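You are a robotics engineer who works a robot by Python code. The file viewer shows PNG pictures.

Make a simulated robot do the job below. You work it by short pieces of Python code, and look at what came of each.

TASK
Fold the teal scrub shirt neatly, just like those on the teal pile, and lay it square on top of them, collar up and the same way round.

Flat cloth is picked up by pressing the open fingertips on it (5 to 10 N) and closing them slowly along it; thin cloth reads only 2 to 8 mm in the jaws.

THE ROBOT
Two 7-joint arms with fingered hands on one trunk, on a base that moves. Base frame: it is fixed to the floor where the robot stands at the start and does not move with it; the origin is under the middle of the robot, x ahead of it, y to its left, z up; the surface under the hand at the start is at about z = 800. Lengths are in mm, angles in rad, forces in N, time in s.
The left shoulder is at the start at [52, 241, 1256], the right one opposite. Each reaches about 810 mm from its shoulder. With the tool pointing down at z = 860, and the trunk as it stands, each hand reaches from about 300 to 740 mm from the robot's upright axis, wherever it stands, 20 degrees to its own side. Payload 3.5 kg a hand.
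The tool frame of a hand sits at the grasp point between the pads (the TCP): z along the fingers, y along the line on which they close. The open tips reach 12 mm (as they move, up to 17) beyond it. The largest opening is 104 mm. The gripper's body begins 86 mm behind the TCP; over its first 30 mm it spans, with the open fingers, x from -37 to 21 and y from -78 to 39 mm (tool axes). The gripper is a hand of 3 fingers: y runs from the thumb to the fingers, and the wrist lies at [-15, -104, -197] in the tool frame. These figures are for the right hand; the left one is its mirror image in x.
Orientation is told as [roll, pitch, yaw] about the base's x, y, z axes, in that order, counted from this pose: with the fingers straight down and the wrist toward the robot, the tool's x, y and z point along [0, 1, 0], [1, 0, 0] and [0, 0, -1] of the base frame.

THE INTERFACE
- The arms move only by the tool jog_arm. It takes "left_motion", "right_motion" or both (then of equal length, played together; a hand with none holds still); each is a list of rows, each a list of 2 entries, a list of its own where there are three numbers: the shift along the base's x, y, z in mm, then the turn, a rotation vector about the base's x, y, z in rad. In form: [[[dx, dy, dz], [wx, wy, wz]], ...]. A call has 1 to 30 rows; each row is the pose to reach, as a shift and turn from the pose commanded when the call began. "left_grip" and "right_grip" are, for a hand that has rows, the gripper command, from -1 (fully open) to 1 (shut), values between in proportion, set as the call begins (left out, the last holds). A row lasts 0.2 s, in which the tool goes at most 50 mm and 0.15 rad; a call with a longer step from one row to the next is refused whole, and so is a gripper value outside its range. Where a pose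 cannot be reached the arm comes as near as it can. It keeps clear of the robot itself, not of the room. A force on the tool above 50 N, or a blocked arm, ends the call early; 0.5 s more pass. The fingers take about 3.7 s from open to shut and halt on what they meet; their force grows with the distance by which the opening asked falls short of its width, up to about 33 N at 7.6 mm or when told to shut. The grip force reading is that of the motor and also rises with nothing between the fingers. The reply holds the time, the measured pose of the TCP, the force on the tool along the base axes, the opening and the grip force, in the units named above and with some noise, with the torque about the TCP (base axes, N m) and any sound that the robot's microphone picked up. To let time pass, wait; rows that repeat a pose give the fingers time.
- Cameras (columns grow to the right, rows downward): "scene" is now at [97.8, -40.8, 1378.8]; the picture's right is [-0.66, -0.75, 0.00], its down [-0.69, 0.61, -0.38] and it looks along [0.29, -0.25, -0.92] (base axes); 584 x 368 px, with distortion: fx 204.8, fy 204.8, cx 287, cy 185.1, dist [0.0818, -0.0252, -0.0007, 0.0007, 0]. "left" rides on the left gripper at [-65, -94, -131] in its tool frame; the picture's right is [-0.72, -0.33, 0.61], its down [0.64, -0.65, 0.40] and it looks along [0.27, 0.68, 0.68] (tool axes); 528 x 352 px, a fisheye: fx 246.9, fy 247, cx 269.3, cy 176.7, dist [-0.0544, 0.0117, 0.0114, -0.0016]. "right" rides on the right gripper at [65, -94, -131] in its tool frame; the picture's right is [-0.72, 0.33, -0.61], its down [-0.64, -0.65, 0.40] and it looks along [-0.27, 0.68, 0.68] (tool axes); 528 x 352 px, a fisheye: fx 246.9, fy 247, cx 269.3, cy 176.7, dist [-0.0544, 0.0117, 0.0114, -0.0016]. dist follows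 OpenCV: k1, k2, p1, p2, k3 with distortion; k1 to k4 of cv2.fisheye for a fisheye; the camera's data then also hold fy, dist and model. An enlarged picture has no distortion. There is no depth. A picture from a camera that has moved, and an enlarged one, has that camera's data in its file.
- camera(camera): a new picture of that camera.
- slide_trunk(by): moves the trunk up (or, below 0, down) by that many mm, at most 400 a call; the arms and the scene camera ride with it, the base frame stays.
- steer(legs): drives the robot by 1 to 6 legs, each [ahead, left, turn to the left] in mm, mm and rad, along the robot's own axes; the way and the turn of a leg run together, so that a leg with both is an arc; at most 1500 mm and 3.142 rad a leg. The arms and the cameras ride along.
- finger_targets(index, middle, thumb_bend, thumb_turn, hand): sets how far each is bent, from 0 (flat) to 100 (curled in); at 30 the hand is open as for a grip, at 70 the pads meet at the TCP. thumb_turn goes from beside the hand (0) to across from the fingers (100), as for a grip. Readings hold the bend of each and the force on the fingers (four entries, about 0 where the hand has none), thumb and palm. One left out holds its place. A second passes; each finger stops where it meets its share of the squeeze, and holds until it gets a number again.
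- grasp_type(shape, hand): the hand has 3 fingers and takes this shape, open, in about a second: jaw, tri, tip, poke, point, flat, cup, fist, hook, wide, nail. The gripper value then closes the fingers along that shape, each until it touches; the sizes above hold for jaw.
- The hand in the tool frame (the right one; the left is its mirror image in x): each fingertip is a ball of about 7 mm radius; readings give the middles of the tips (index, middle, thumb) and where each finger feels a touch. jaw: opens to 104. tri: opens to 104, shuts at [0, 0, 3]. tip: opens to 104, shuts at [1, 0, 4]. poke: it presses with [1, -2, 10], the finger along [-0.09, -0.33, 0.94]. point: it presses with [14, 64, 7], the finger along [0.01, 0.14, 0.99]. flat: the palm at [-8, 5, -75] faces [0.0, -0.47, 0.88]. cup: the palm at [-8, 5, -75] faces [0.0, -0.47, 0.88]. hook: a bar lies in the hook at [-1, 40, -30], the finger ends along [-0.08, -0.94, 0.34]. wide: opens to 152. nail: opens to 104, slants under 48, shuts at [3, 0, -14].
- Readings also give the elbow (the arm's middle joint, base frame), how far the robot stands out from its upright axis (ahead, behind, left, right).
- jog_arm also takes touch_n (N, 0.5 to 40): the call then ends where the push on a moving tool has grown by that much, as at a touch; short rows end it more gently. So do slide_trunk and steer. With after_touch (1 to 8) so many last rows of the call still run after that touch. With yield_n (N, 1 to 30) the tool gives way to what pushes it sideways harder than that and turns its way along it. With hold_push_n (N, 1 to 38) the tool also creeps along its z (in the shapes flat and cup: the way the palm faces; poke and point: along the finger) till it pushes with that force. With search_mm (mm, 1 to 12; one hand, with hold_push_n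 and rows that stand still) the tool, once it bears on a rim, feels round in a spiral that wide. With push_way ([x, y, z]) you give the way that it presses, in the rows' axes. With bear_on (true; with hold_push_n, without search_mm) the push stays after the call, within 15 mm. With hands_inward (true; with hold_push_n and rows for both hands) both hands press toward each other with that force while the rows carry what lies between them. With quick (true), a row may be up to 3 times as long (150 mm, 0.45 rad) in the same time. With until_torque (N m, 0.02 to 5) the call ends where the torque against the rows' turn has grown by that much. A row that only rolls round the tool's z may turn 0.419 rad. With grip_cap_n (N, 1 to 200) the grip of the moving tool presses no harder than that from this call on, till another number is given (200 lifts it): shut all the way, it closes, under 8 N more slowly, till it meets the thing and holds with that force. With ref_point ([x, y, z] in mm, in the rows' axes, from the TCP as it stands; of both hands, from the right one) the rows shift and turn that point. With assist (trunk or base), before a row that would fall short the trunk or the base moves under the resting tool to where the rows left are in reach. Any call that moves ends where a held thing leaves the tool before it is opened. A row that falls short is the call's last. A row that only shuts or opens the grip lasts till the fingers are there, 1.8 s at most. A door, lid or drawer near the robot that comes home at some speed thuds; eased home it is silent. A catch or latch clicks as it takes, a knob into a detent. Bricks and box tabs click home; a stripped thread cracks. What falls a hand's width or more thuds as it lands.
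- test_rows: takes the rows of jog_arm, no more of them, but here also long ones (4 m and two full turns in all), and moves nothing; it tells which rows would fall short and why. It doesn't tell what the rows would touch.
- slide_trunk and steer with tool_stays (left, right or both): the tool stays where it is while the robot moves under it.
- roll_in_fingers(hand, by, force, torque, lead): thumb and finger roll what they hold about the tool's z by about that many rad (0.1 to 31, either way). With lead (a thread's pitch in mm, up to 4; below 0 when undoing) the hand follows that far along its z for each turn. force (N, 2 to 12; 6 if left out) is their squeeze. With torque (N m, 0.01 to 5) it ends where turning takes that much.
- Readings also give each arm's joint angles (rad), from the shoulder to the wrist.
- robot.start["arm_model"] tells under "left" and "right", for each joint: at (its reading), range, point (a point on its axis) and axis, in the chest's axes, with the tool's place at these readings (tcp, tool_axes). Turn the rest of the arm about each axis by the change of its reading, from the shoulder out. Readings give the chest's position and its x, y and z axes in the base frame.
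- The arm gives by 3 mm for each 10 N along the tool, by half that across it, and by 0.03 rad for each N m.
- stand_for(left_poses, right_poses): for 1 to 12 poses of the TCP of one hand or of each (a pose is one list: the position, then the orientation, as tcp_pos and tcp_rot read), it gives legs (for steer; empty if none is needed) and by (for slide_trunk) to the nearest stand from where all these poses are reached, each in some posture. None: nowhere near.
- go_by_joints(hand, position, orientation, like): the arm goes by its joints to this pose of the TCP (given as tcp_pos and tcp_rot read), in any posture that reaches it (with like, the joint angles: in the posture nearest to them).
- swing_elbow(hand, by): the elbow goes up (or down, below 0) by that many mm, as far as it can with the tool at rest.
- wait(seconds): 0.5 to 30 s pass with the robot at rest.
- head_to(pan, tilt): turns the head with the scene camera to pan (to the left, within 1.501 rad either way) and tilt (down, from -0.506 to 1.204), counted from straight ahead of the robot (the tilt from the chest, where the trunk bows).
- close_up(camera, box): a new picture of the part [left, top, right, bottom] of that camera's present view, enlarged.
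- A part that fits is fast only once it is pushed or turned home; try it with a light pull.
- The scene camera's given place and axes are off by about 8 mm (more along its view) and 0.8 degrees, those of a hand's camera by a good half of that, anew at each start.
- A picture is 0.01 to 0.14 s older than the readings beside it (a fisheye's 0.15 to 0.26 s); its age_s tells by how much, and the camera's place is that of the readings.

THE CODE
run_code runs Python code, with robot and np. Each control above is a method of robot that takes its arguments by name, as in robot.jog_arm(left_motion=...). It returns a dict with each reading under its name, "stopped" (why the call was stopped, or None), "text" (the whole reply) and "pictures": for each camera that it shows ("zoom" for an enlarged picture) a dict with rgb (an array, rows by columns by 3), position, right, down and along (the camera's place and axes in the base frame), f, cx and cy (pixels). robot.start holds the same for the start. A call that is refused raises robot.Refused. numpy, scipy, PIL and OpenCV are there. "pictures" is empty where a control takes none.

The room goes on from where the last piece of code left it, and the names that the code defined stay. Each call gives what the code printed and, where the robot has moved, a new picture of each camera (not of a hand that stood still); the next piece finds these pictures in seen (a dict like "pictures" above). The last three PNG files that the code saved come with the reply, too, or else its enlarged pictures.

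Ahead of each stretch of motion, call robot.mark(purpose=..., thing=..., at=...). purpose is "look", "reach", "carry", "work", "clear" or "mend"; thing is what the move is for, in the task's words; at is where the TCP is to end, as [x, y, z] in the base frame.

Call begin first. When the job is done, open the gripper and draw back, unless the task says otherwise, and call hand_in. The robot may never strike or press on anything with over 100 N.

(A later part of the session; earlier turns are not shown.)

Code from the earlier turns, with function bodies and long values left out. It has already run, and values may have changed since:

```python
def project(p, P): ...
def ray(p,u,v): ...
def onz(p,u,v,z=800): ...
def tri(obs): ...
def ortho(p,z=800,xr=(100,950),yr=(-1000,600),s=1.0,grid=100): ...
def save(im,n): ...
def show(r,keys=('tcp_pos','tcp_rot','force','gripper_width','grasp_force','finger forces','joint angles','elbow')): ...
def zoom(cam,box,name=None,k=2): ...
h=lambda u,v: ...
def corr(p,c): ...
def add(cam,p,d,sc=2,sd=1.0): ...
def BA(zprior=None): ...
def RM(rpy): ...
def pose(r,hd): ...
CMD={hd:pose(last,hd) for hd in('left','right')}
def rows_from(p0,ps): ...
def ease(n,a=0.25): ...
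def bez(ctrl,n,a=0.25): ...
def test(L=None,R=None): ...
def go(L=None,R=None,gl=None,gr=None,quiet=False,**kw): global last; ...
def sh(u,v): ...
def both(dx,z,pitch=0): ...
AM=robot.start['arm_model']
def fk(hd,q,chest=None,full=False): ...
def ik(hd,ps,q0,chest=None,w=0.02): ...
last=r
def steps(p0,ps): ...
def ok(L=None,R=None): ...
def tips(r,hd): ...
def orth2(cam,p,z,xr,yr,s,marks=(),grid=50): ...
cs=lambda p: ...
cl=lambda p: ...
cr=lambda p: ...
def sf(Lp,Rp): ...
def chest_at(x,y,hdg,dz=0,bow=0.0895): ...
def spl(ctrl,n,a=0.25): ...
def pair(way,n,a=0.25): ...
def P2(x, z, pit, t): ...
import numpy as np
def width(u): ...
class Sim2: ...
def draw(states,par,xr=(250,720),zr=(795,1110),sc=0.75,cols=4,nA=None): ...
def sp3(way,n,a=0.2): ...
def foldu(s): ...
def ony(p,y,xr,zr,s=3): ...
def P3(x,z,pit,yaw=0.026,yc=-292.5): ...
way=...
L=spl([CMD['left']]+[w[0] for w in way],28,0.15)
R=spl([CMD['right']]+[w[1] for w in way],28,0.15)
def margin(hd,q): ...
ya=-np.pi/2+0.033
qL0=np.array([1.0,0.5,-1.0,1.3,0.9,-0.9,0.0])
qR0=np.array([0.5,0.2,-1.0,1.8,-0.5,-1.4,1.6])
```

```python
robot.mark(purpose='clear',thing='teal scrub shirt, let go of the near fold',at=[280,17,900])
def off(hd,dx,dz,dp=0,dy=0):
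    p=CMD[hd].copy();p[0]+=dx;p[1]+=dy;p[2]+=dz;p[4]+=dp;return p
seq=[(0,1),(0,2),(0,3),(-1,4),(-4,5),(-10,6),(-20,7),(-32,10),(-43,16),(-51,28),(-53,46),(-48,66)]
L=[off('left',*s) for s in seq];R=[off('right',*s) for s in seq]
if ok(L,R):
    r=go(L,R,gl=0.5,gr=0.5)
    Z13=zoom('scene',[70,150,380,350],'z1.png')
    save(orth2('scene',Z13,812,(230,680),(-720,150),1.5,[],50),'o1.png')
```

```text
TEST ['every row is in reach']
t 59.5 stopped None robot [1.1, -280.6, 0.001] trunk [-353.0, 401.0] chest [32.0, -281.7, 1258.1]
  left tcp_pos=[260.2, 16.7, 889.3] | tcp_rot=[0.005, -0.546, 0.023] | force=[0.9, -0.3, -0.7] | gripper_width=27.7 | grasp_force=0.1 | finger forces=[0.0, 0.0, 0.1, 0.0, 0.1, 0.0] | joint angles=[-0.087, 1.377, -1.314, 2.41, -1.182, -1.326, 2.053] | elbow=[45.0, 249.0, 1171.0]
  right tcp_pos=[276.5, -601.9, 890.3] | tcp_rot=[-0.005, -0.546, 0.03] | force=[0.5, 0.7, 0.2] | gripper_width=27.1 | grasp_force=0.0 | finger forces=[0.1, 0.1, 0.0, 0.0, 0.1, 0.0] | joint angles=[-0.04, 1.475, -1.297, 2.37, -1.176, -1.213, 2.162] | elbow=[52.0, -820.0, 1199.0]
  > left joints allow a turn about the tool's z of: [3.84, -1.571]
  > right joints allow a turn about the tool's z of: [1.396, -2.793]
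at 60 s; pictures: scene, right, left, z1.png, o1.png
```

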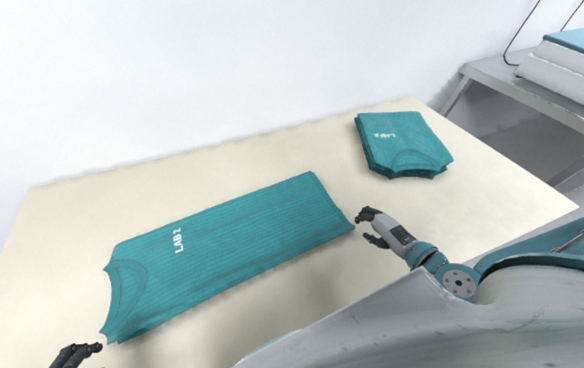

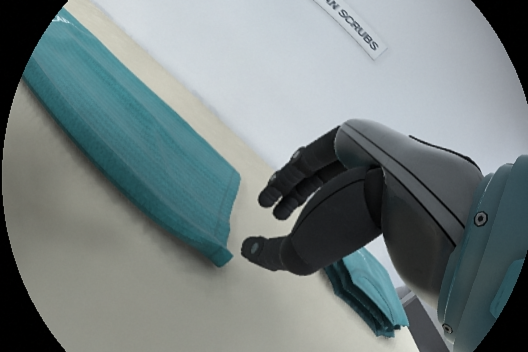

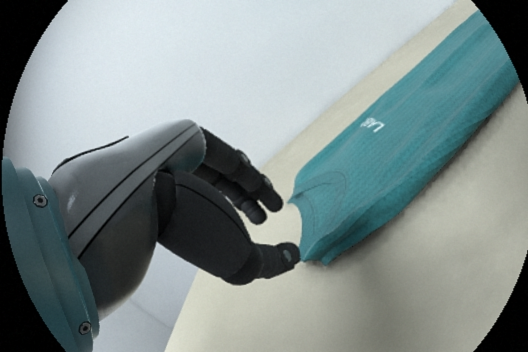

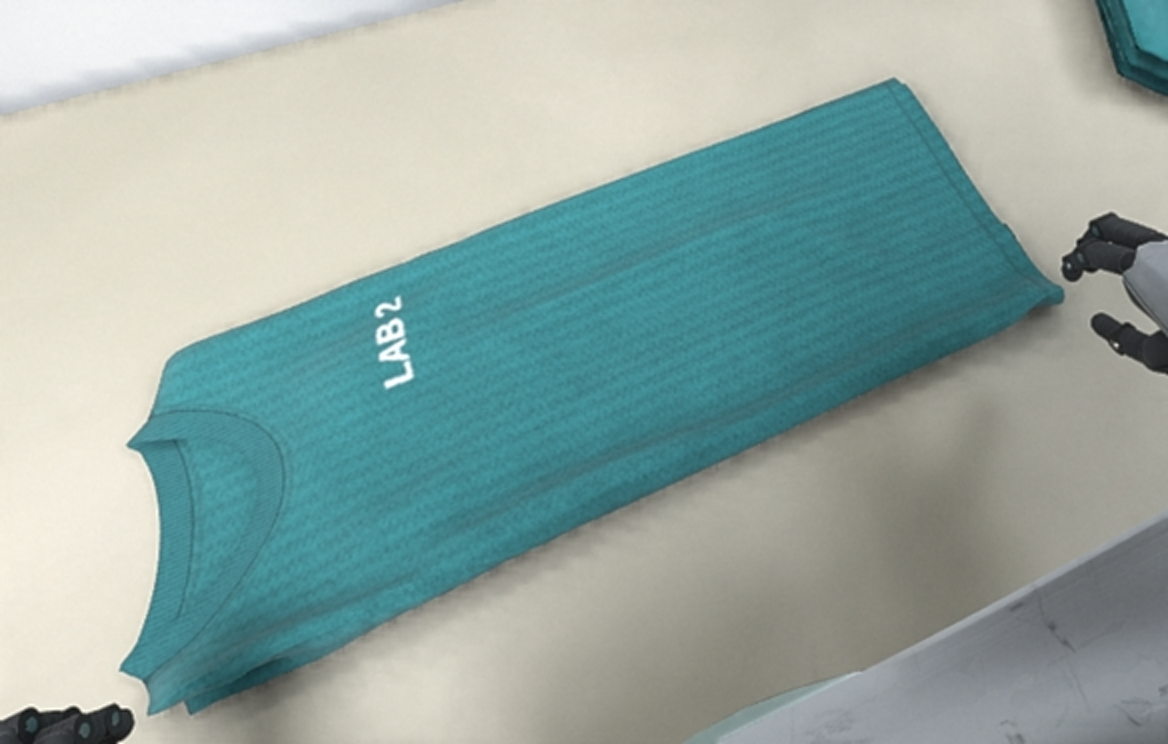

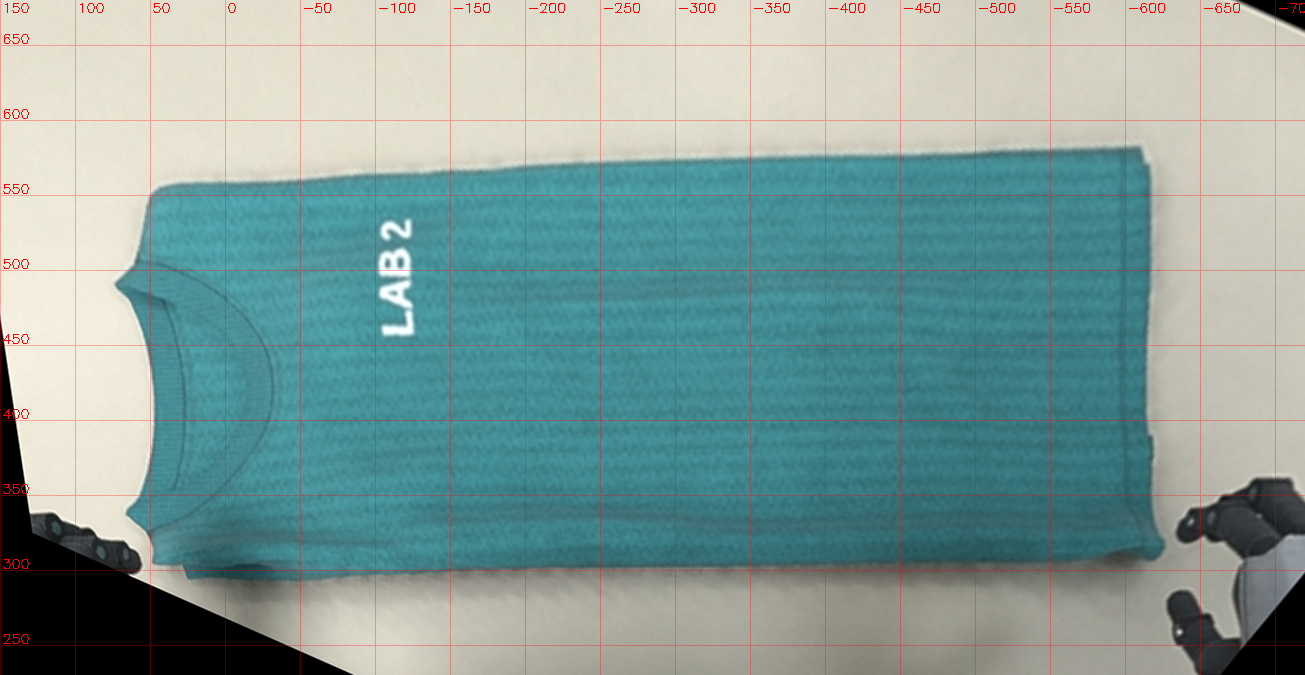

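```python
S13=seen['scene'];L13=seen['left'];R13=seen['right']
Za=zoom('left',[280,170,400,290],'z1.png');Zb=zoom('right',[130,160,260,290],'z2.png');Zc=zoom('scene',[90,290,180,350],'z3.png')
best=[]
for dz in(0,60,120):
  for y0 in(-80,-20,40):
    for hg in(-0.6,-0.8,-1.0):
        ch=chest_at(0,y0,hg,dz)
        ql,el,_=ik('left',np.r_[548,-283,815,0,0,ya],qL0,ch);qr,er,_=ik('right',np.r_[327,-291,815,0,0,ya],qR0,ch)
        best.append((round(min(margin('left',ql).min(),margin('right',qr).min())-(el+er)/50,2),dz,y0,hg,ql.round(2).tolist(),qr.round(2).tolist()))
for b in sorted(best,reverse=True)[:10]: print(b)
```

```text
(np.float64(0.25), 0, 40, -0.8, [0.96, 0.35, -0.93, 0.84, 1.19, -0.8, -0.54], [0.69, -0.14, -1.08, 1.22, -0.19, -1.75, 1.71])
(np.float64(0.22), 60, 40, -0.8, [0.99, 0.12, -0.75, 0.33, 1.3, -0.69, -1.0], [0.68, -0.18, -1.14, 0.97, -0.17, -1.55, 1.81])
(np.float64(0.18), 60, -80, -0.6, [0.85, 0.3, -0.91, 0.79, 1.28, -0.77, -0.85], [0.46, -0.22, -1.04, 1.15, -0.39, -1.77, 1.93])
(np.float64(0.17), 0, -20, -0.8, [0.85, 0.57, -0.94, 1.16, 1.18, -0.8, -0.43], [0.63, -0.24, -1.13, 1.21, -0.25, -1.82, 1.77])
(np.float64(0.14), 0, -20, -0.6, [1.0, 0.21, -0.97, 0.77, 1.24, -0.83, -0.7], [0.41, -0.16, -0.82, 1.44, -0.53, -1.87, 1.62])
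(np.float64(0.13), 60, -20, -0.8, [0.8, 0.44, -0.88, 0.9, 1.24, -0.71, -0.67], [0.63, -0.27, -1.2, 0.96, -0.21, -1.62, 1.88])
(np.float64(0.09), 0, -80, -0.6, [0.89, 0.43, -0.97, 1.08, 1.22, -0.86, -0.6], [0.4, -0.25, -0.93, 1.37, -0.55, -1.92, 1.73])
(np.float64(0.08), 60, -20, -0.6, [1.05, -0.02, -0.89, 0.2, 1.47, -0.7, -1.18], [0.47, -0.12, -0.94, 1.22, -0.39, -1.72, 1.82])
(np.float64(0.06), 0, 40, -1.0, [0.79, 0.7, -0.9, 1.2, 1.16, -0.75, -0.3], [0.82, -0.34, -1.29, 0.93, -0.02, -1.6, 1.75])
(np.float64(0.06), 0, -80, -0.8, [0.74, 0.76, -0.93, 1.37, 1.22, -0.77, -0.4], [0.58, -0.34, -1.2, 1.16, -0.28, -1.87, 1.85])
at 60 s; pictures: z1.png, z2.png, z3.png
```

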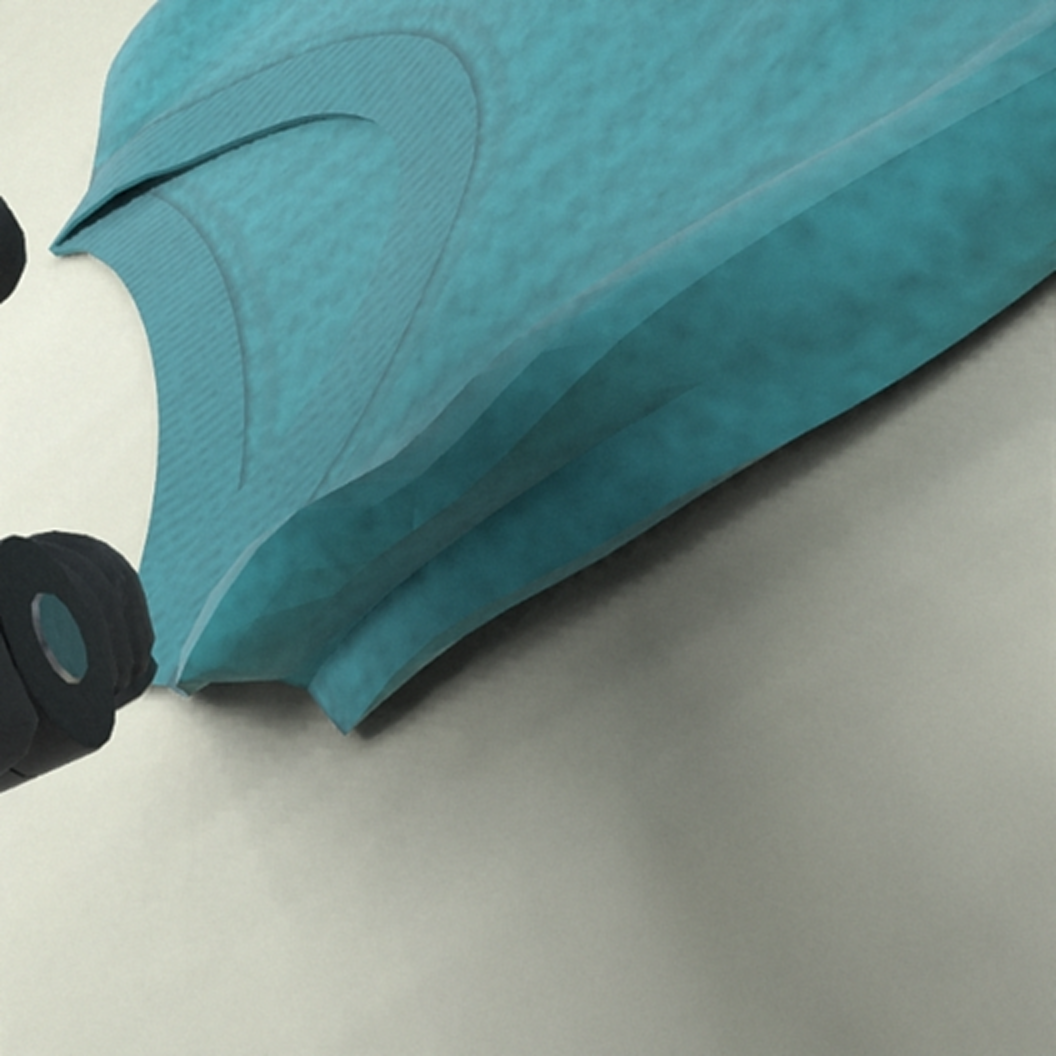

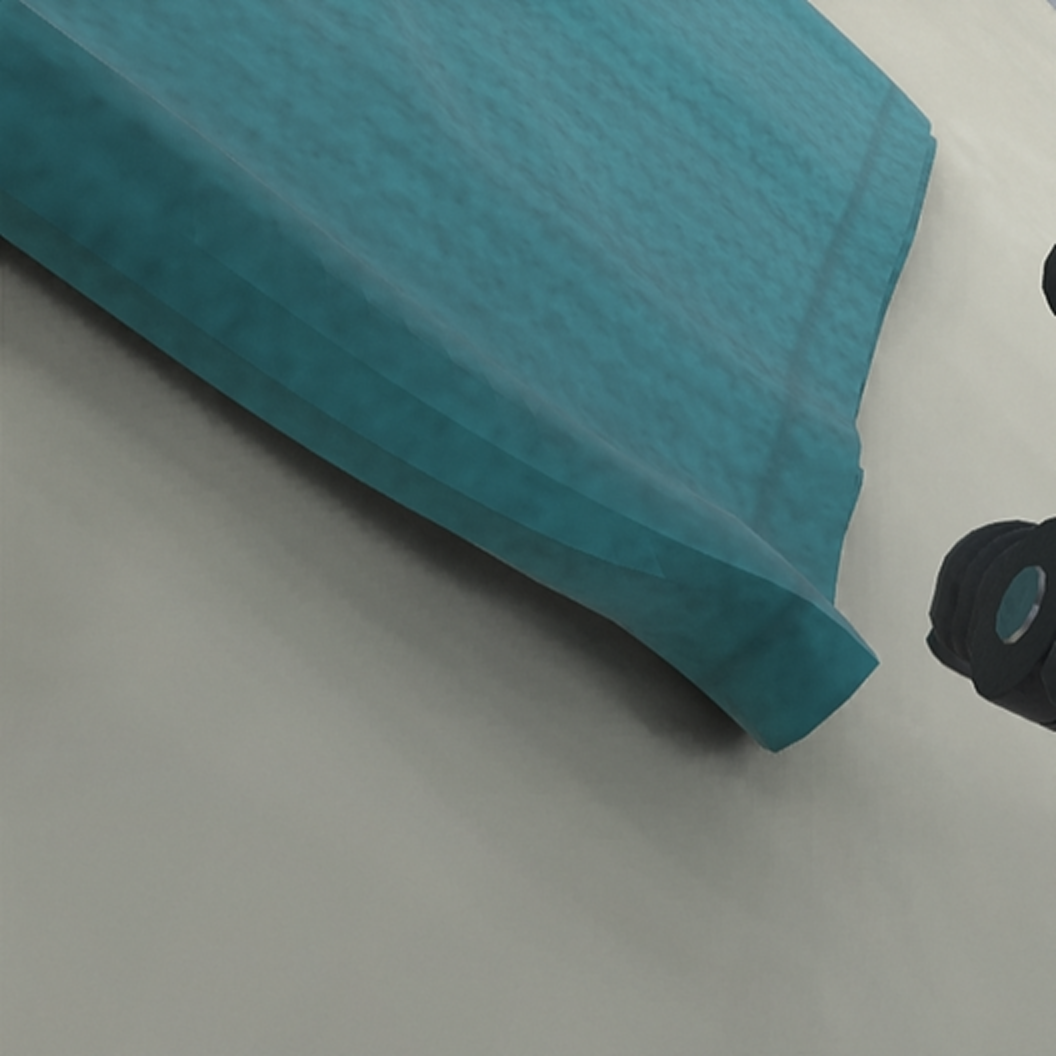

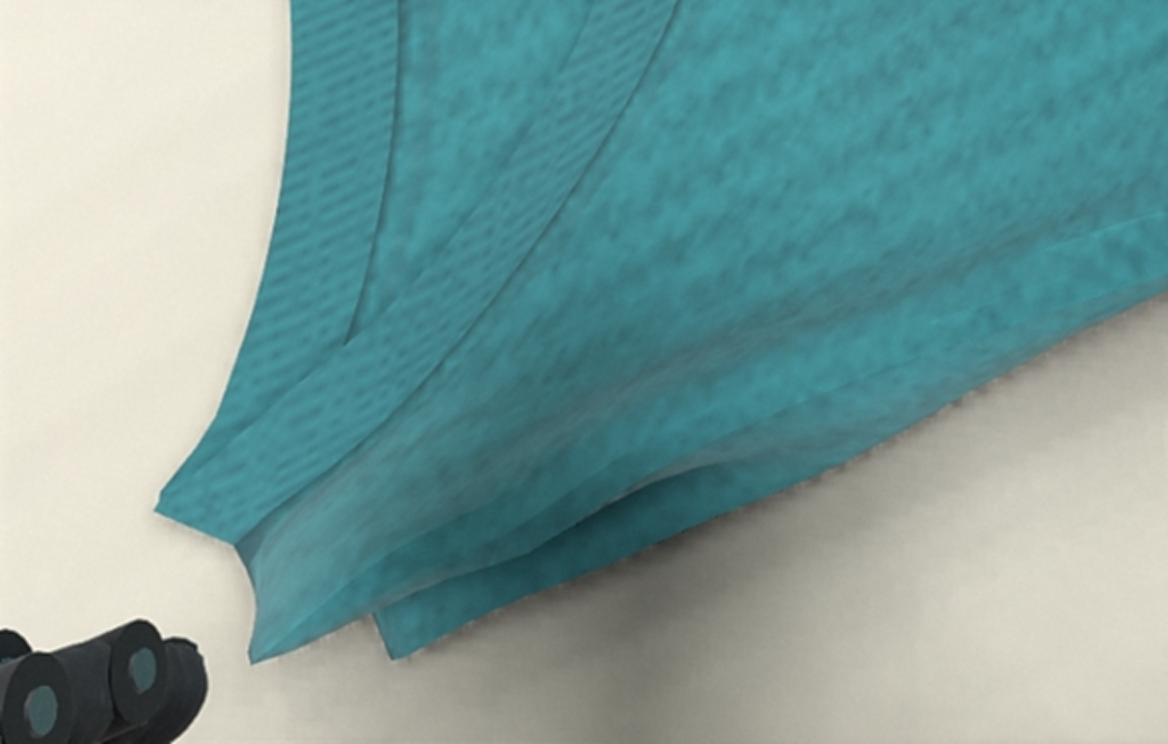

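```python
def rel2base(p,st):
    c,s=np.cos(st[2]),np.sin(st[2]);return np.r_[st[0]+c*p[0]-s*p[1],st[1]+s*p[0]+c*p[1],p[2],p[3],p[4],p[5]+st[2]]
def base2rel(p,st):
    c,s=np.cos(st[2]),np.sin(st[2]);d=np.array(p[:2])-st[:2];return np.r_[c*d[0]+s*d[1],-s*d[0]+c*d[1],p[2],p[3],p[4],p[5]-st[2]]
def arc_leg(s0,s1):
    d=base2rel(np.r_[s1[:2],0,0,0,0],s0)[:2];th=s1[2]-s0[2]
    if abs(th)<1e-6: return [float(d[0]),float(d[1]),0.]
    M=np.array([[np.sin(th),-(1-np.cos(th))],[1-np.cos(th),np.sin(th)]])/th
    v=np.linalg.solve(M,d);return [round(float(v[0]),1),round(float(v[1]),1),round(float(th),4)]
ST0=np.array(last['robot x, y, heading']);ST1=np.array([-5,30,-0.8])
ML=np.array([546,-283,900,0,0,ya]);MR=np.array([330,-290,900,0,0,ya])
a=rel2base(base2rel(ML,ST1),ST0);b=rel2base(base2rel(MR,ST1),ST0);print(a.round(2),b.round(2),arc_leg(ST0,ST1))
L=bez([CMD['left'],(CMD['left']+a)/2+[0,20,25,0,0,0],a],13);R=bez([CMD['right'],(CMD['right']+b)/2+[50,-20,25,0,0,0],b],13)
print(steps(CMD['left'],L),steps(CMD['right'],R))
print(sf([ML,ML-[0,0,85,0,0,0]],[MR,MR-[0,0,85,0,0,0]]))
good=ok(L,R);print(ok([np.r_[a[:2],815,a[3:]]],[np.r_[b[:2],815,b[3:]]]))
```

```text
[ 6.0934e+02 -1.0280e+02  9.0000e+02  0.0000e+00  0.0000e+00 -7.4000e-01] [ 4.6403e+02 -2.6277e+02  9.0000e+02  0.0000e+00  0.0000e+00 -7.4000e-01] [-129.9, 291.5, -0.801]
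(34.9, 0.09) (37.0, 0.09)
legs: []
by: -200.0
TEST ['every row is in reach']
TEST ['every row is in reach']
True
at 60 s; pictures: scene
```

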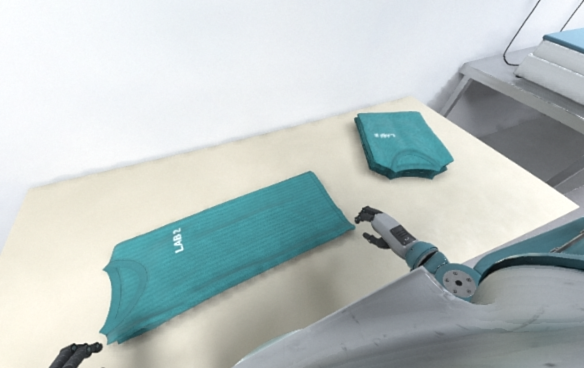

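```python
robot.mark(purpose='reach',thing='teal scrub shirt, both edges at the half-fold line',at=[546,-283,900])
r=go(L,R,gl=-0.15,gr=-0.15)
if r['stopped'] is None:
    r=robot.steer(legs=[arc_leg(ST0,ST1)]);show(r);last=r
    CMD={hd:pose(r,hd) for hd in('left','right')};print(r['stands out'])
```

```text
t 62.6 stopped None robot [1.1, -280.6, 0.001] trunk [-353.0, 401.0] chest [32.2, -281.7, 1258.2]
  left tcp_pos=[609.4, -102.3, 896.5] | tcp_rot=[0.0, 0.007, -0.738] | force=[0.1, -0.2, 0.1] | gripper_width=58.7 | grasp_force=0.0 | finger forces=[0.1, 0.0, 0.0, 0.1, 0.1, 0.1] | joint angles=[1.276, 0.588, -1.445, 1.155, 1.459, -0.735, -0.241] | elbow=[301.0, 102.0, 1160.0]
  right tcp_pos=[464.3, -263.5, 897.7] | tcp_rot=[-0.005, -0.003, -0.737] | force=[-0.2, -0.2, 1.5] | gripper_width=59.4 | grasp_force=0.0 | finger forces=[0.1, 0.0, 0.0, 0.1, 0.0, 0.0] | joint angles=[0.784, -0.169, -1.058, 1.386, -0.14, -1.988, 1.639] | elbow=[250.0, -447.1, 1040.0]
  > left joints allow a turn about the tool's z of: [0.524, -2.094]
  > right joints allow a turn about the tool's z of: [0.0, -3.316]
t 65.2 stopped None robot [-8.4, 22.9, -0.788] trunk [-352.0, 402.0] chest [14.2, 2.5, 1258.2]
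  left tcp_pos=[550.1, -277.2, 896.4] | tcp_rot=[0.002, 0.007, -1.522] | force=[-0.2, -0.1, -0.3] | gripper_width=58.7 | grasp_force=0.0 | finger forces=[0.0, 0.0, 0.1, 0.0, 0.1, 0.0] | joint angles=[1.276, 0.59, -1.447, 1.157, 1.456, -0.733, -0.237] | elbow=[476.0, 86.0, 1160.0]
  right tcp_pos=[333.2, -289.5, 897.1] | tcp_rot=[-0.003, -0.003, -1.518] | force=[0.8, 0.4, 1.2] | gripper_width=59.4 | grasp_force=0.1 | finger forces=[0.0, 0.0, 0.0, 0.1, 0.0, 0.1] | joint angles=[0.782, -0.168, -1.058, 1.388, -0.141, -1.986, 1.639] | elbow=[52.0, -268.0, 1040.0]
[670.0, 240.0, 450.0, 300.0]
at 65 s; pictures: scene, right, left
```

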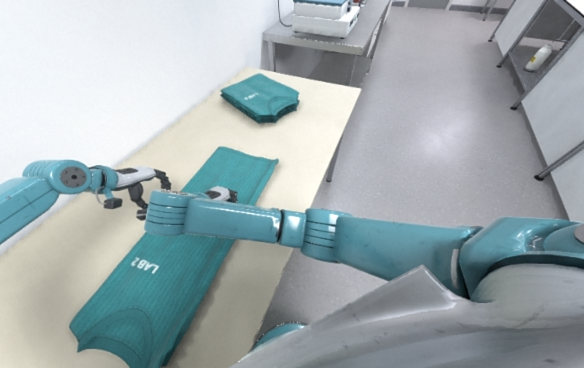

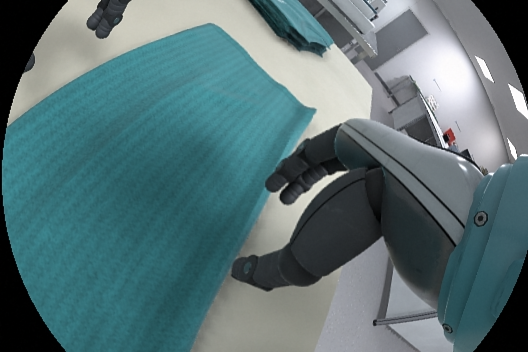

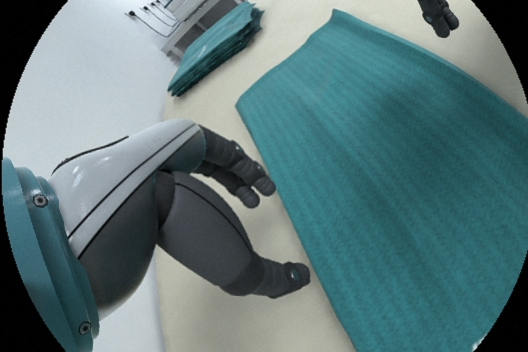

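```python
S14=seen['scene'];L14=seen['left'];R14=seen['right']
Za=zoom('scene',[55,255,205,368],'z1.png');Zb=zoom('scene',[200,130,300,195],'z2.png')
mk=list(tips(last,'left'))+list(tips(last,'right'))
a=orth2('left',L14,810,(250,650),(-700,-150),1.3,mk);b=orth2('right',R14,812,(250,650),(-700,-150),1.3,mk)
c=orth2('scene',S14,812,(250,650),(-700,400),1.3,mk)
save(np.vstack([np.hstack([a,b])[:,:c.shape[1]],c[:,:a.shape[1]*2]]),'o1.png')
Zpile=robot.close_up(camera='scene',box=[210,62,310,132])['pictures']['zoom']
```

```text
at 65 s; pictures: z1.png, z2.png, o1.png
```

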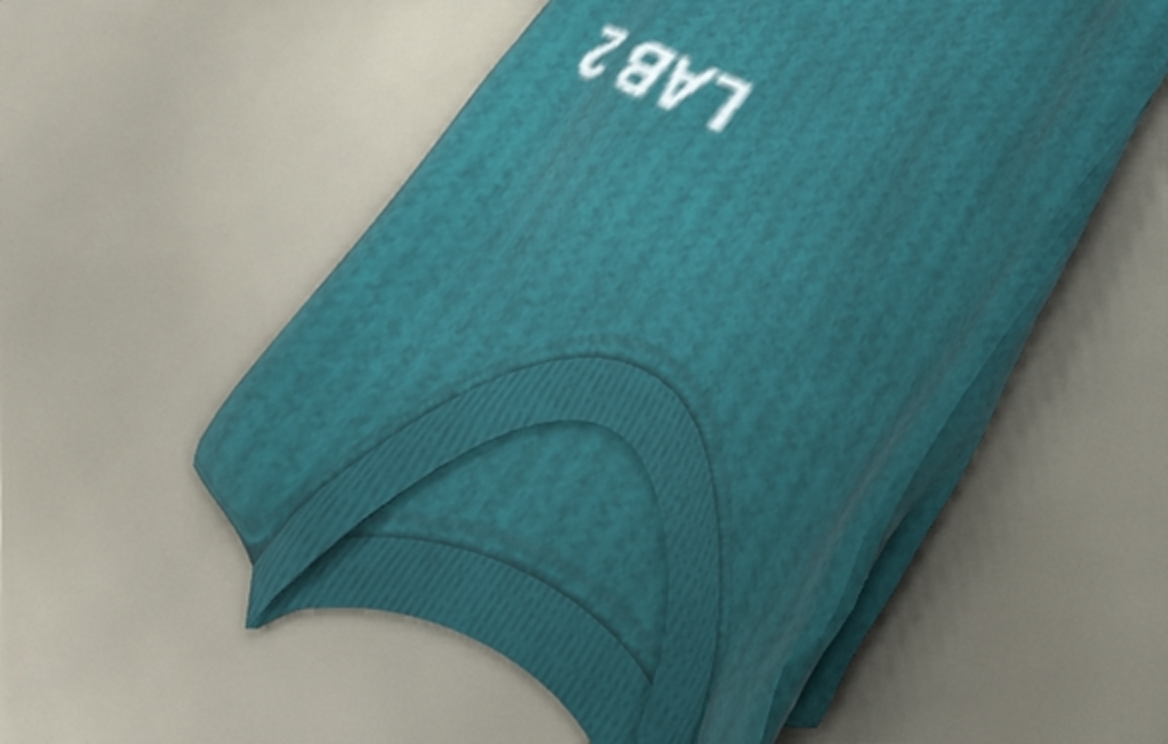

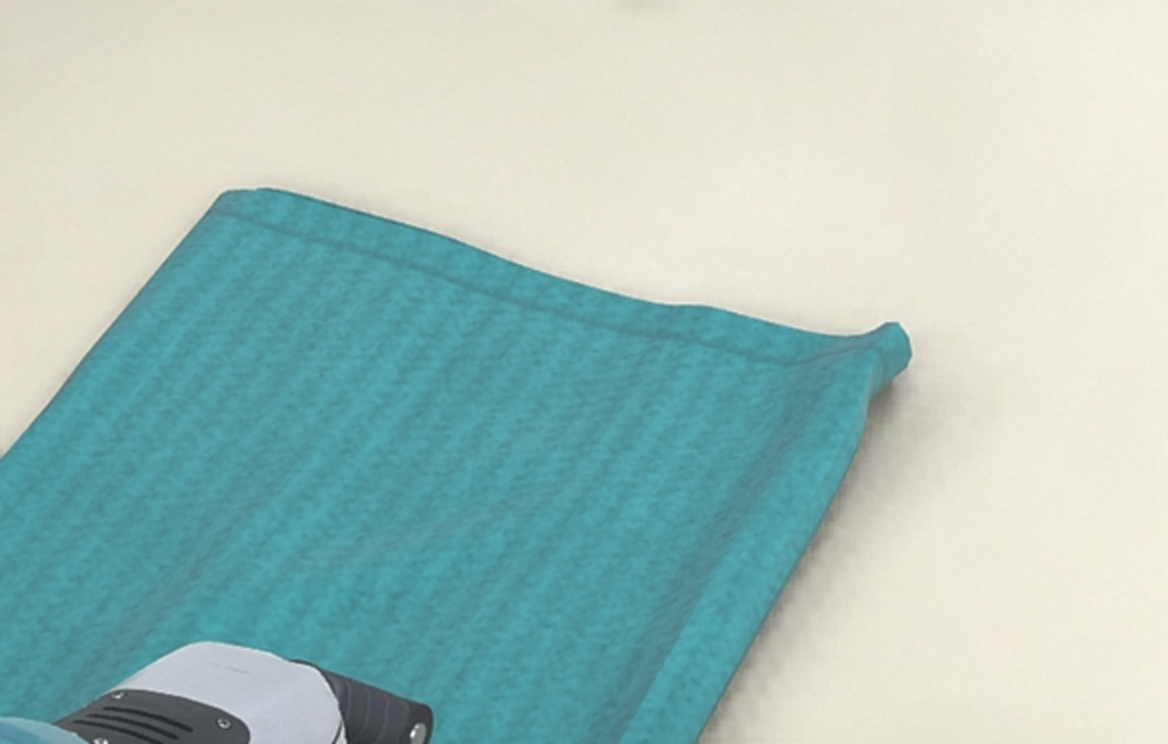

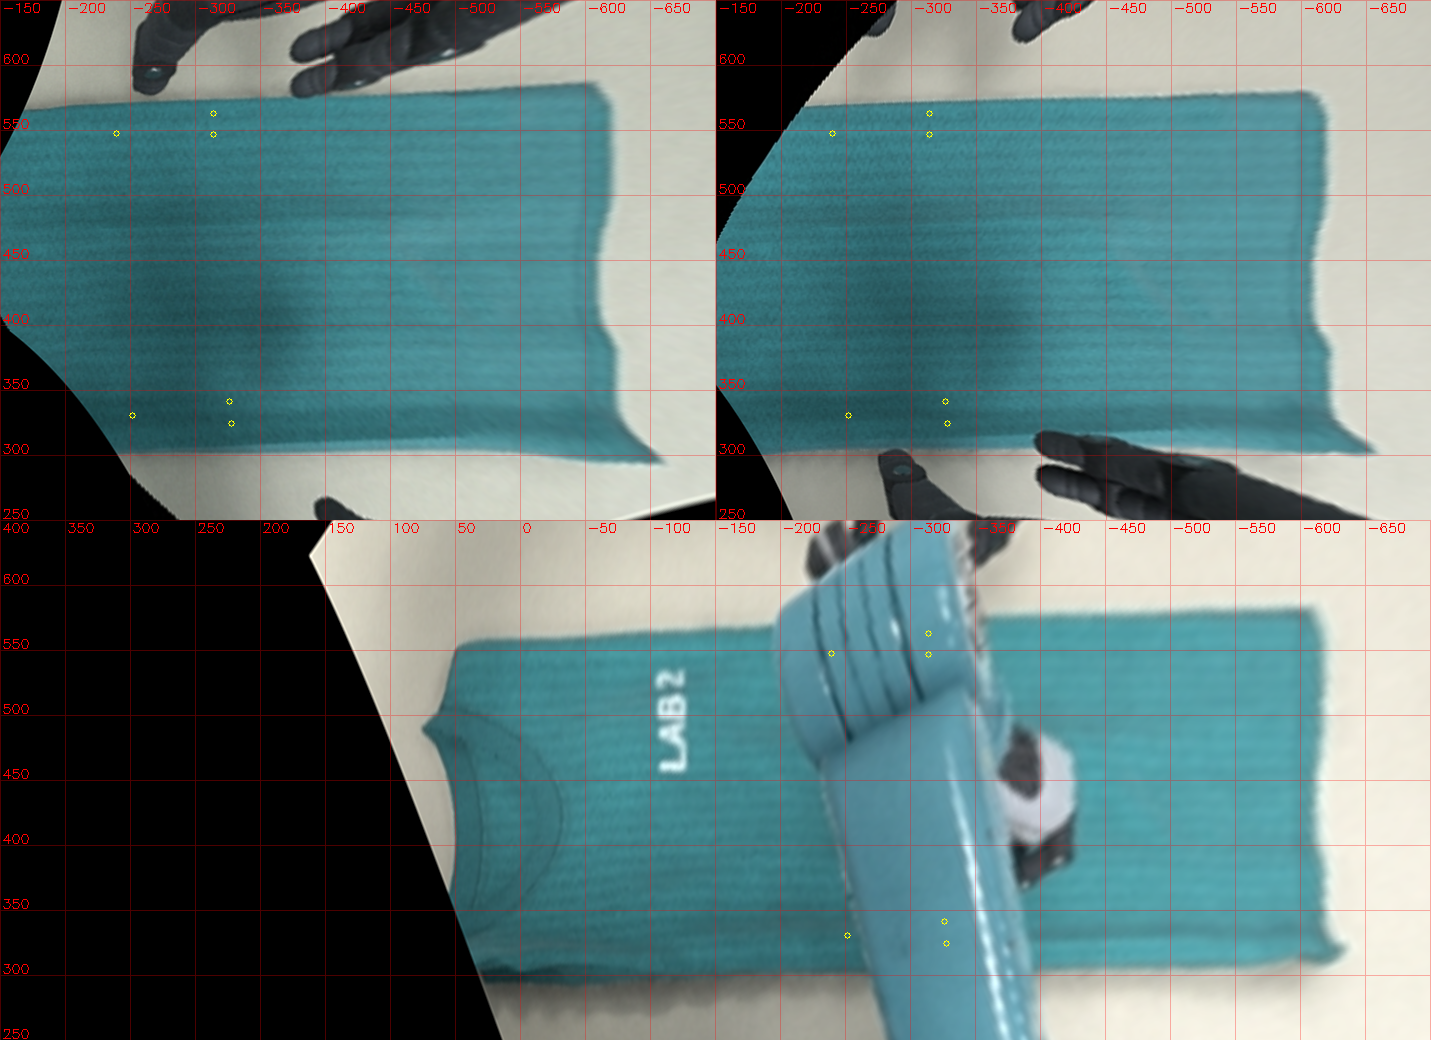

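```python
ya=-np.pi/2+0.03
ML=np.array([542,-286,0,0,0,ya]);MR=np.array([331,-292,0,0,0,ya]);ez=np.array([0,0,1.,0,0,0])
robot.mark(purpose='reach',thing='teal scrub shirt, both edges at the half-fold line',at=[542,-286,816])
L=np.vstack([bez([CMD['left'],ML+860*ez,ML+838*ez],4,0.3)]);R=np.vstack([bez([CMD['right'],MR+860*ez,MR+838*ez],4,0.3)])
zs=[832,827,823,819,816,813,810,807]
L2=[ML+z*ez for z in zs];R2_=[MR+z*ez for z in zs]
if ok(np.vstack([L,L2]),np.vstack([R,R2_])):
    r=go(L,R,quiet=True)
    r=go(L2,R2_,touch_n=3.5)
    r=go([CMD['left']]*4,[CMD['right']]*4,hold_push_n=8.5)
    print(r['left_ft_torque'],r['right_ft_torque'],r['left_fingertips'],r['right_fingertips'])
```

```text
TEST ['every row is in reach']
t 68.7 stopped stopped in row 8 (right hand): the force on the tool changed by as much as was asked; the commanded pose now lies on the row's line, as far along as the tool got robot [-8.3, 23.3, -0.788] trunk [-353.0, 401.0] chest [14.1, 4.0, 1258.8]
  left tcp_pos=[542.2, -285.6, 816.0] | tcp_rot=[0.003, -0.002, -1.539] | force=[0.2, 0.7, 2.2] | gripper_width=59.1 | grasp_force=0.0 | finger forces=[0.0, 0.0, 0.1, 0.0, 0.1, 0.0] | joint angles=[1.134, 0.436, -1.415, 0.881, 1.539, -0.609, -0.48] | elbow=[447.0, 56.0, 1118.0]
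  right tcp_pos=[331.3, -290.8, 815.7] | tcp_rot=[0.003, -0.005, -1.539] | force=[0.0, -0.4, 2.9] | gripper_width=59.7 | grasp_force=0.0 | finger forces=[0.0, 0.0, 0.1, 0.0, 0.0, 0.1] | joint angles=[0.904, -0.112, -1.407, 1.168, 0.194, -1.752, 1.976] | elbow=[57.0, -292.0, 1057.0]
  > left joints allow a turn about the tool's z of: [0.349, 0.0]
  > right joints allow a turn about the tool's z of: [0.524, -1.92]
  > stopped in row 8 (right hand): the force on the tool changed by as much as was asked; the commanded pose now lies on the row's line, as far along as the tool got
t 70.0 stopped None robot [-8.3, 23.3, -0.788] trunk [-353.0, 401.0] chest [13.6, 4.3, 1258.9]
  left tcp_pos=[542.5, -286.1, 814.9] | tcp_rot=[0.005, -0.005, -1.539] | force=[0.2, 0.6, 7.2] | gripper_width=60.4 | grasp_force=0.1 | finger forces=[0.0, 0.0, 0.0, 0.0, 0.1, 0.0] | joint angles=[1.131, 0.431, -1.41, 0.869, 1.545, -0.607, -0.492] | elbow=[446.0, 55.0, 1117.0]
  right tcp_pos=[331.4, -291.4, 814.4] | tcp_rot=[0.004, -0.009, -1.538] | force=[-0.2, -0.7, 7.4] | gripper_width=59.7 | grasp_force=0.0 | finger forces=[0.0, 0.0, 0.0, 0.0, 0.0, 0.0] | joint angles=[0.902, -0.113, -1.407, 1.161, 0.188, -1.747, 1.976] | elbow=[57.0, -291.0, 1057.0]
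  > left joints allow a turn about the tool's z of: [0.175, 0.0]
  > right joints allow a turn about the tool's z of: [0.524, -1.92]
[0.03, -0.04, 0.0] [0.03, 0.12, -0.02] [[-5.1, 36.7, 3.7], [11.1, 37.1, 4.6], [-0.4, -38.0, 2.9]] [[6.2, 37.2, 3.6], [-10.6, 37.4, 4.1], [-0.5, -38.0, 2.3]]
at 70 s; pictures: scene, right, left
```

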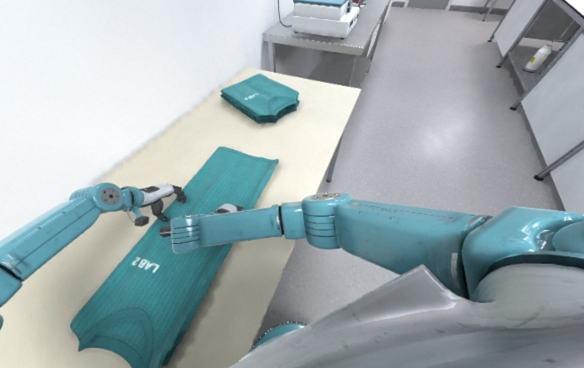

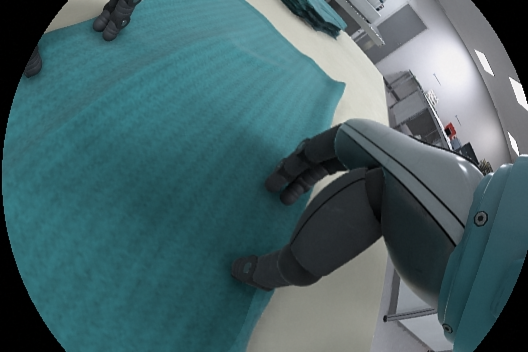

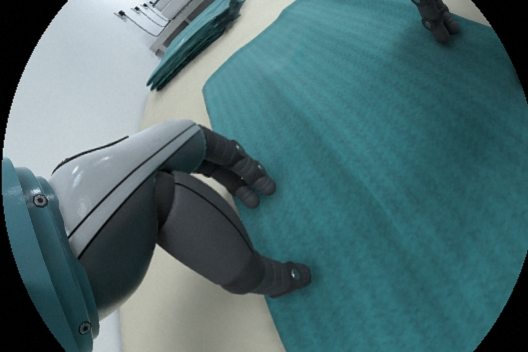

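```python
robot.mark(purpose='work',thing='teal scrub shirt, pinch up the half-fold line',at=[542,-286,815])
r=go([CMD['left']]*13,[CMD['right']]*13,gl=1,gr=1,hold_push_n=8.5)
print(r['left_fingertips'],r['right_fingertips'])
zoom('left',[200,130,380,330],'z1.png');zoom('right',[160,130,340,330],'z2.png');
```

```text
t 75.8 stopped None robot [-8.3, 23.4, -0.788] trunk [-353.0, 401.0] chest [13.4, 4.3, 1258.9]
  left tcp_pos=[542.1, -287.1, 815.4] | tcp_rot=[0.005, -0.003, -1.538] | force=[-0.7, 0.1, 9.1] | gripper_width=0.0 | grasp_force=33.0 | finger forces=[0.0, 0.0, 0.0, 0.1, 0.1, 0.1] | joint angles=[1.131, 0.426, -1.407, 0.866, 1.543, -0.611, -0.492] | elbow=[445.0, 53.0, 1117.0]
  right tcp_pos=[331.7, -291.5, 815.6] | tcp_rot=[0.005, -0.002, -1.538] | force=[-0.4, -0.6, 7.1] | gripper_width=0.0 | grasp_force=33.1 | finger forces=[0.1, 0.0, 0.1, 0.1, 0.1, 0.1] | joint angles=[0.902, -0.112, -1.4, 1.164, 0.188, -1.747, 1.97] | elbow=[57.0, -292.0, 1057.0]
  > left joints allow a turn about the tool's z of: [0.175, 0.0]
  > right joints allow a turn about the tool's z of: [0.524, -1.92]
[[-6.2, 1.3, 4.7], [9.0, 4.0, 3.5], [0.1, -14.3, 2.9]] [[6.3, 0.2, 3.2], [-10.4, 1.1, 3.5], [-0.4, -16.3, 4.2]]
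at 76 s; pictures: scene, right, left, z1.png, z2.png
```

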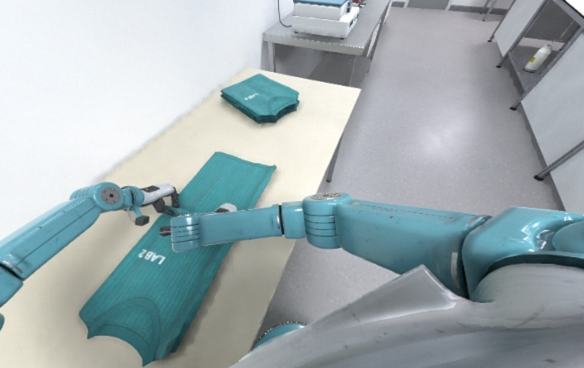

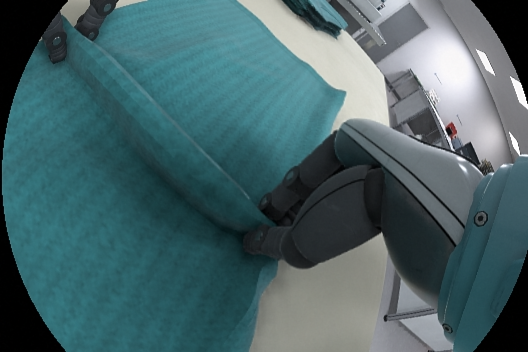

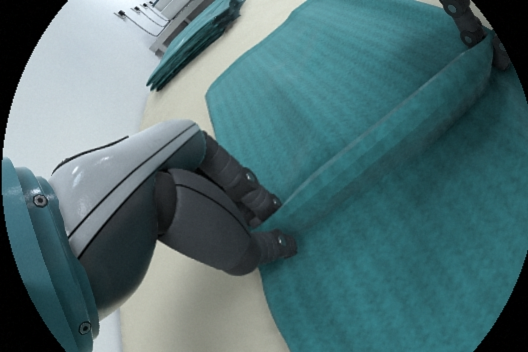

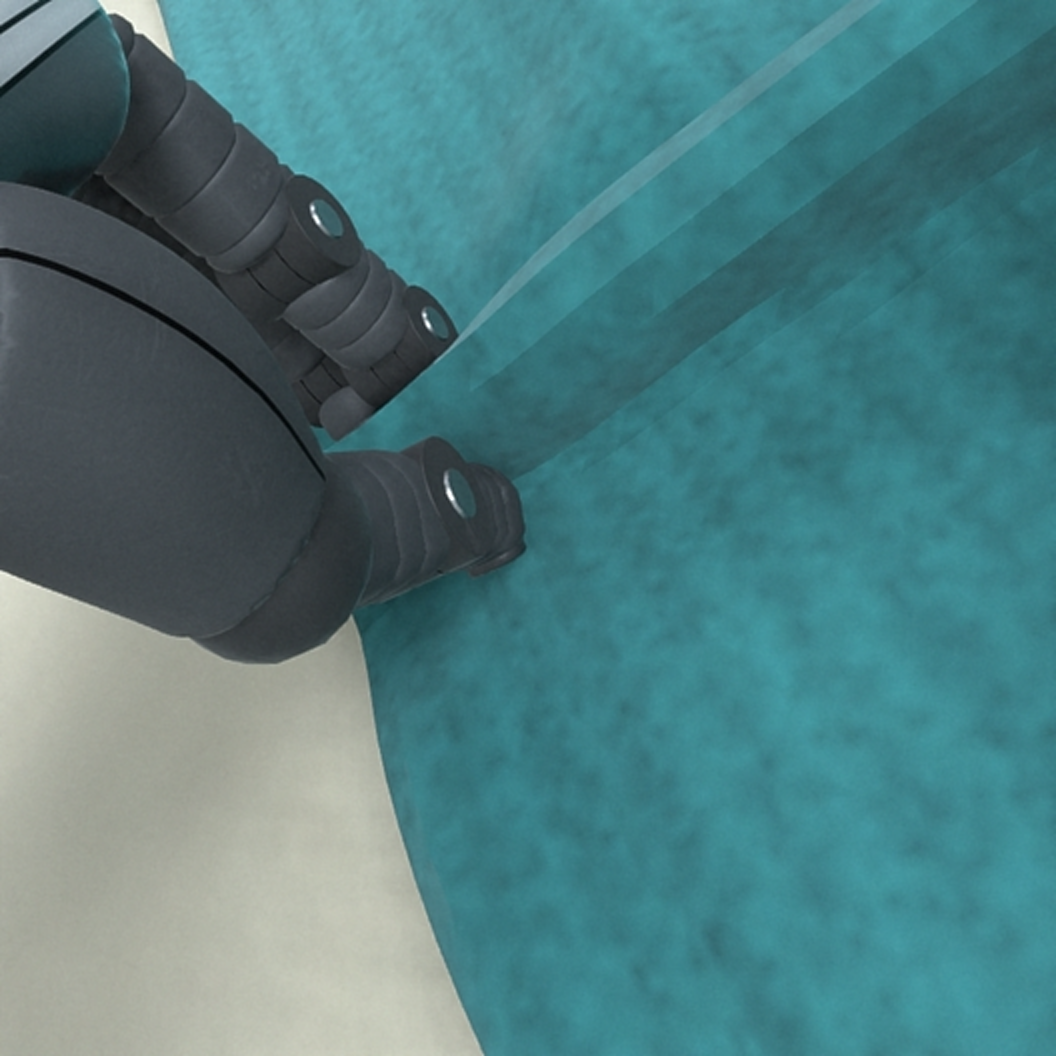

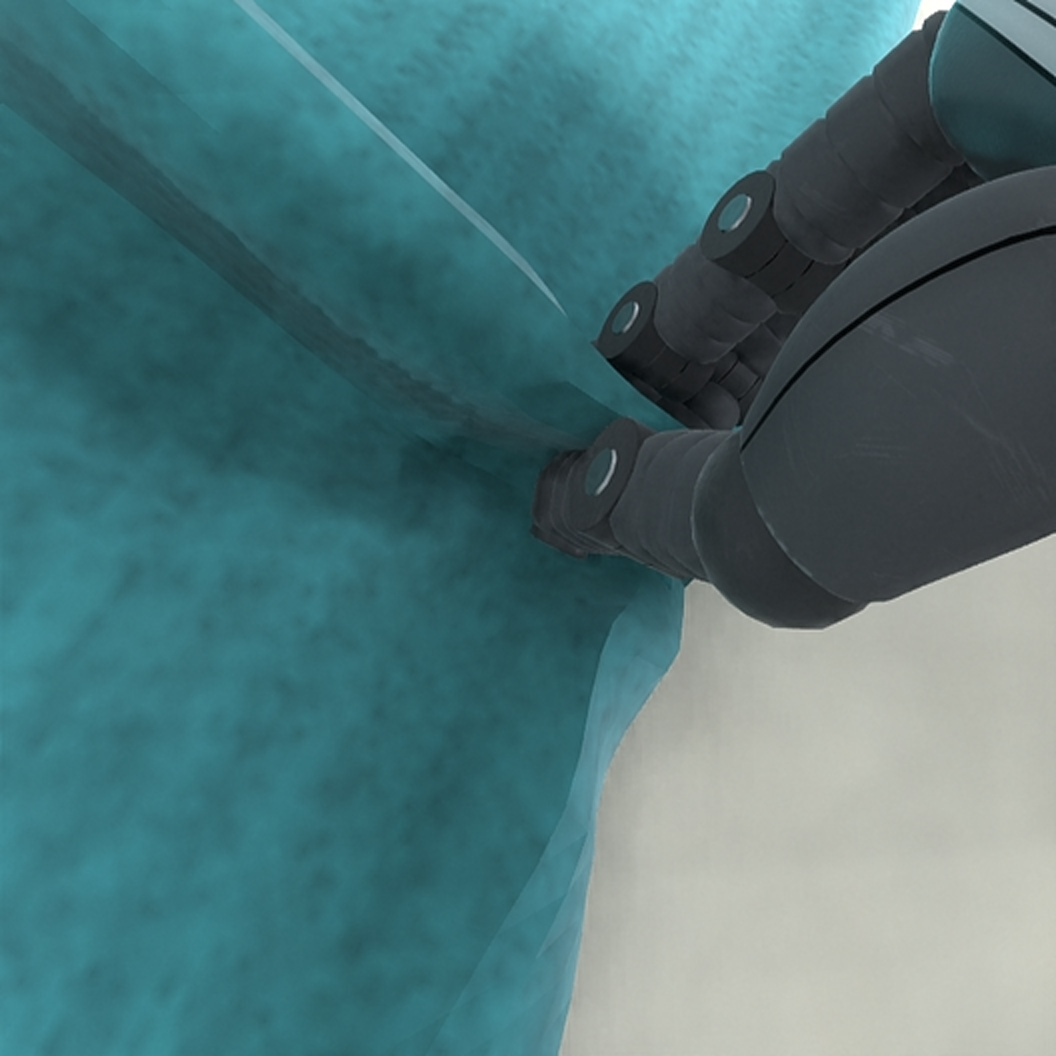

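```python
robot.mark(purpose='work',thing='teal scrub shirt, lift by the half-fold line so the hem half hangs behind the collar half',at=[542,-286,1130])
L=bez([CMD['left'],ML+868*ez],5,0.45);R=bez([CMD['right'],MR+868*ez],5,0.45)
if ok(L,R):
    r=go(L,R)
    r=robot.slide_trunk(by=200);show(r);last=r;CMD={hd:pose(r,hd) for hd in('left','right')};print(r['chest axes'])
```

```text
TEST ['every row is in reach']
t 77.2 stopped None robot [-8.3, 23.3, -0.788] trunk [-353.0, 401.0] chest [14.5, 3.5, 1258.4]
  left tcp_pos=[541.9, -284.9, 863.7] | tcp_rot=[-0.005, 0.003, -1.545] | force=[-0.1, 0.1, -0.5] | gripper_width=0.0 | grasp_force=33.1 | finger forces=[0.1, 0.0, 0.0, 0.0, 0.0, 0.1] | joint angles=[1.216, 0.522, -1.433, 1.052, 1.485, -0.689, -0.335] | elbow=[465.0, 71.0, 1142.0]
  right tcp_pos=[330.5, -292.0, 864.7] | tcp_rot=[-0.005, 0.004, -1.541] | force=[0.6, -0.5, 0.3] | gripper_width=0.0 | grasp_force=33.0 | finger forces=[0.0, 0.0, 0.1, 0.0, 0.1, 0.1] | joint angles=[1.094, -0.065, -1.531, 1.314, 0.457, -1.847, 2.084] | elbow=[72.0, -326.0, 1097.0]
  > left joints allow a turn about the tool's z of: [0.524, 0.0]
  > right joints allow a turn about the tool's z of: [0.698, -1.92]
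t 80.4 stopped None robot [-8.3, 23.3, -0.788] trunk [-553.0, 201.0] chest [-4.9, 23.1, 1457.9]
  left tcp_pos=[542.2, -284.7, 1062.0] | tcp_rot=[-0.007, 0.004, -1.545] | force=[-0.6, -0.3, -0.1] | gripper_width=0.0 | grasp_force=32.8 | finger forces=[0.1, 0.1, 0.0, 0.0, 0.0, 0.0] | joint angles=[0.953, 0.297, -0.784, 0.792, 1.122, -0.944, -0.607] | elbow=[404.0, 51.0, 1301.0]
  right tcp_pos=[330.9, -292.5, 1063.4] | tcp_rot=[-0.005, -0.003, -1.546] | force=[0.8, -0.4, 0.1] | gripper_width=0.0 | grasp_force=32.6 | finger forces=[0.1, 0.0, 0.0, 0.0, 0.1, 0.0] | joint angles=[0.691, -0.216, -0.983, 1.173, -0.206, -1.817, 1.628] | elbow=[39.0, -236.0, 1243.0]
[[0.7077, -0.7064, -0.0118], [0.7065, 0.7078, -0.0001], [0.0084, -0.0083, 0.9999]]
at 81 s; pictures: scene, right, left
```

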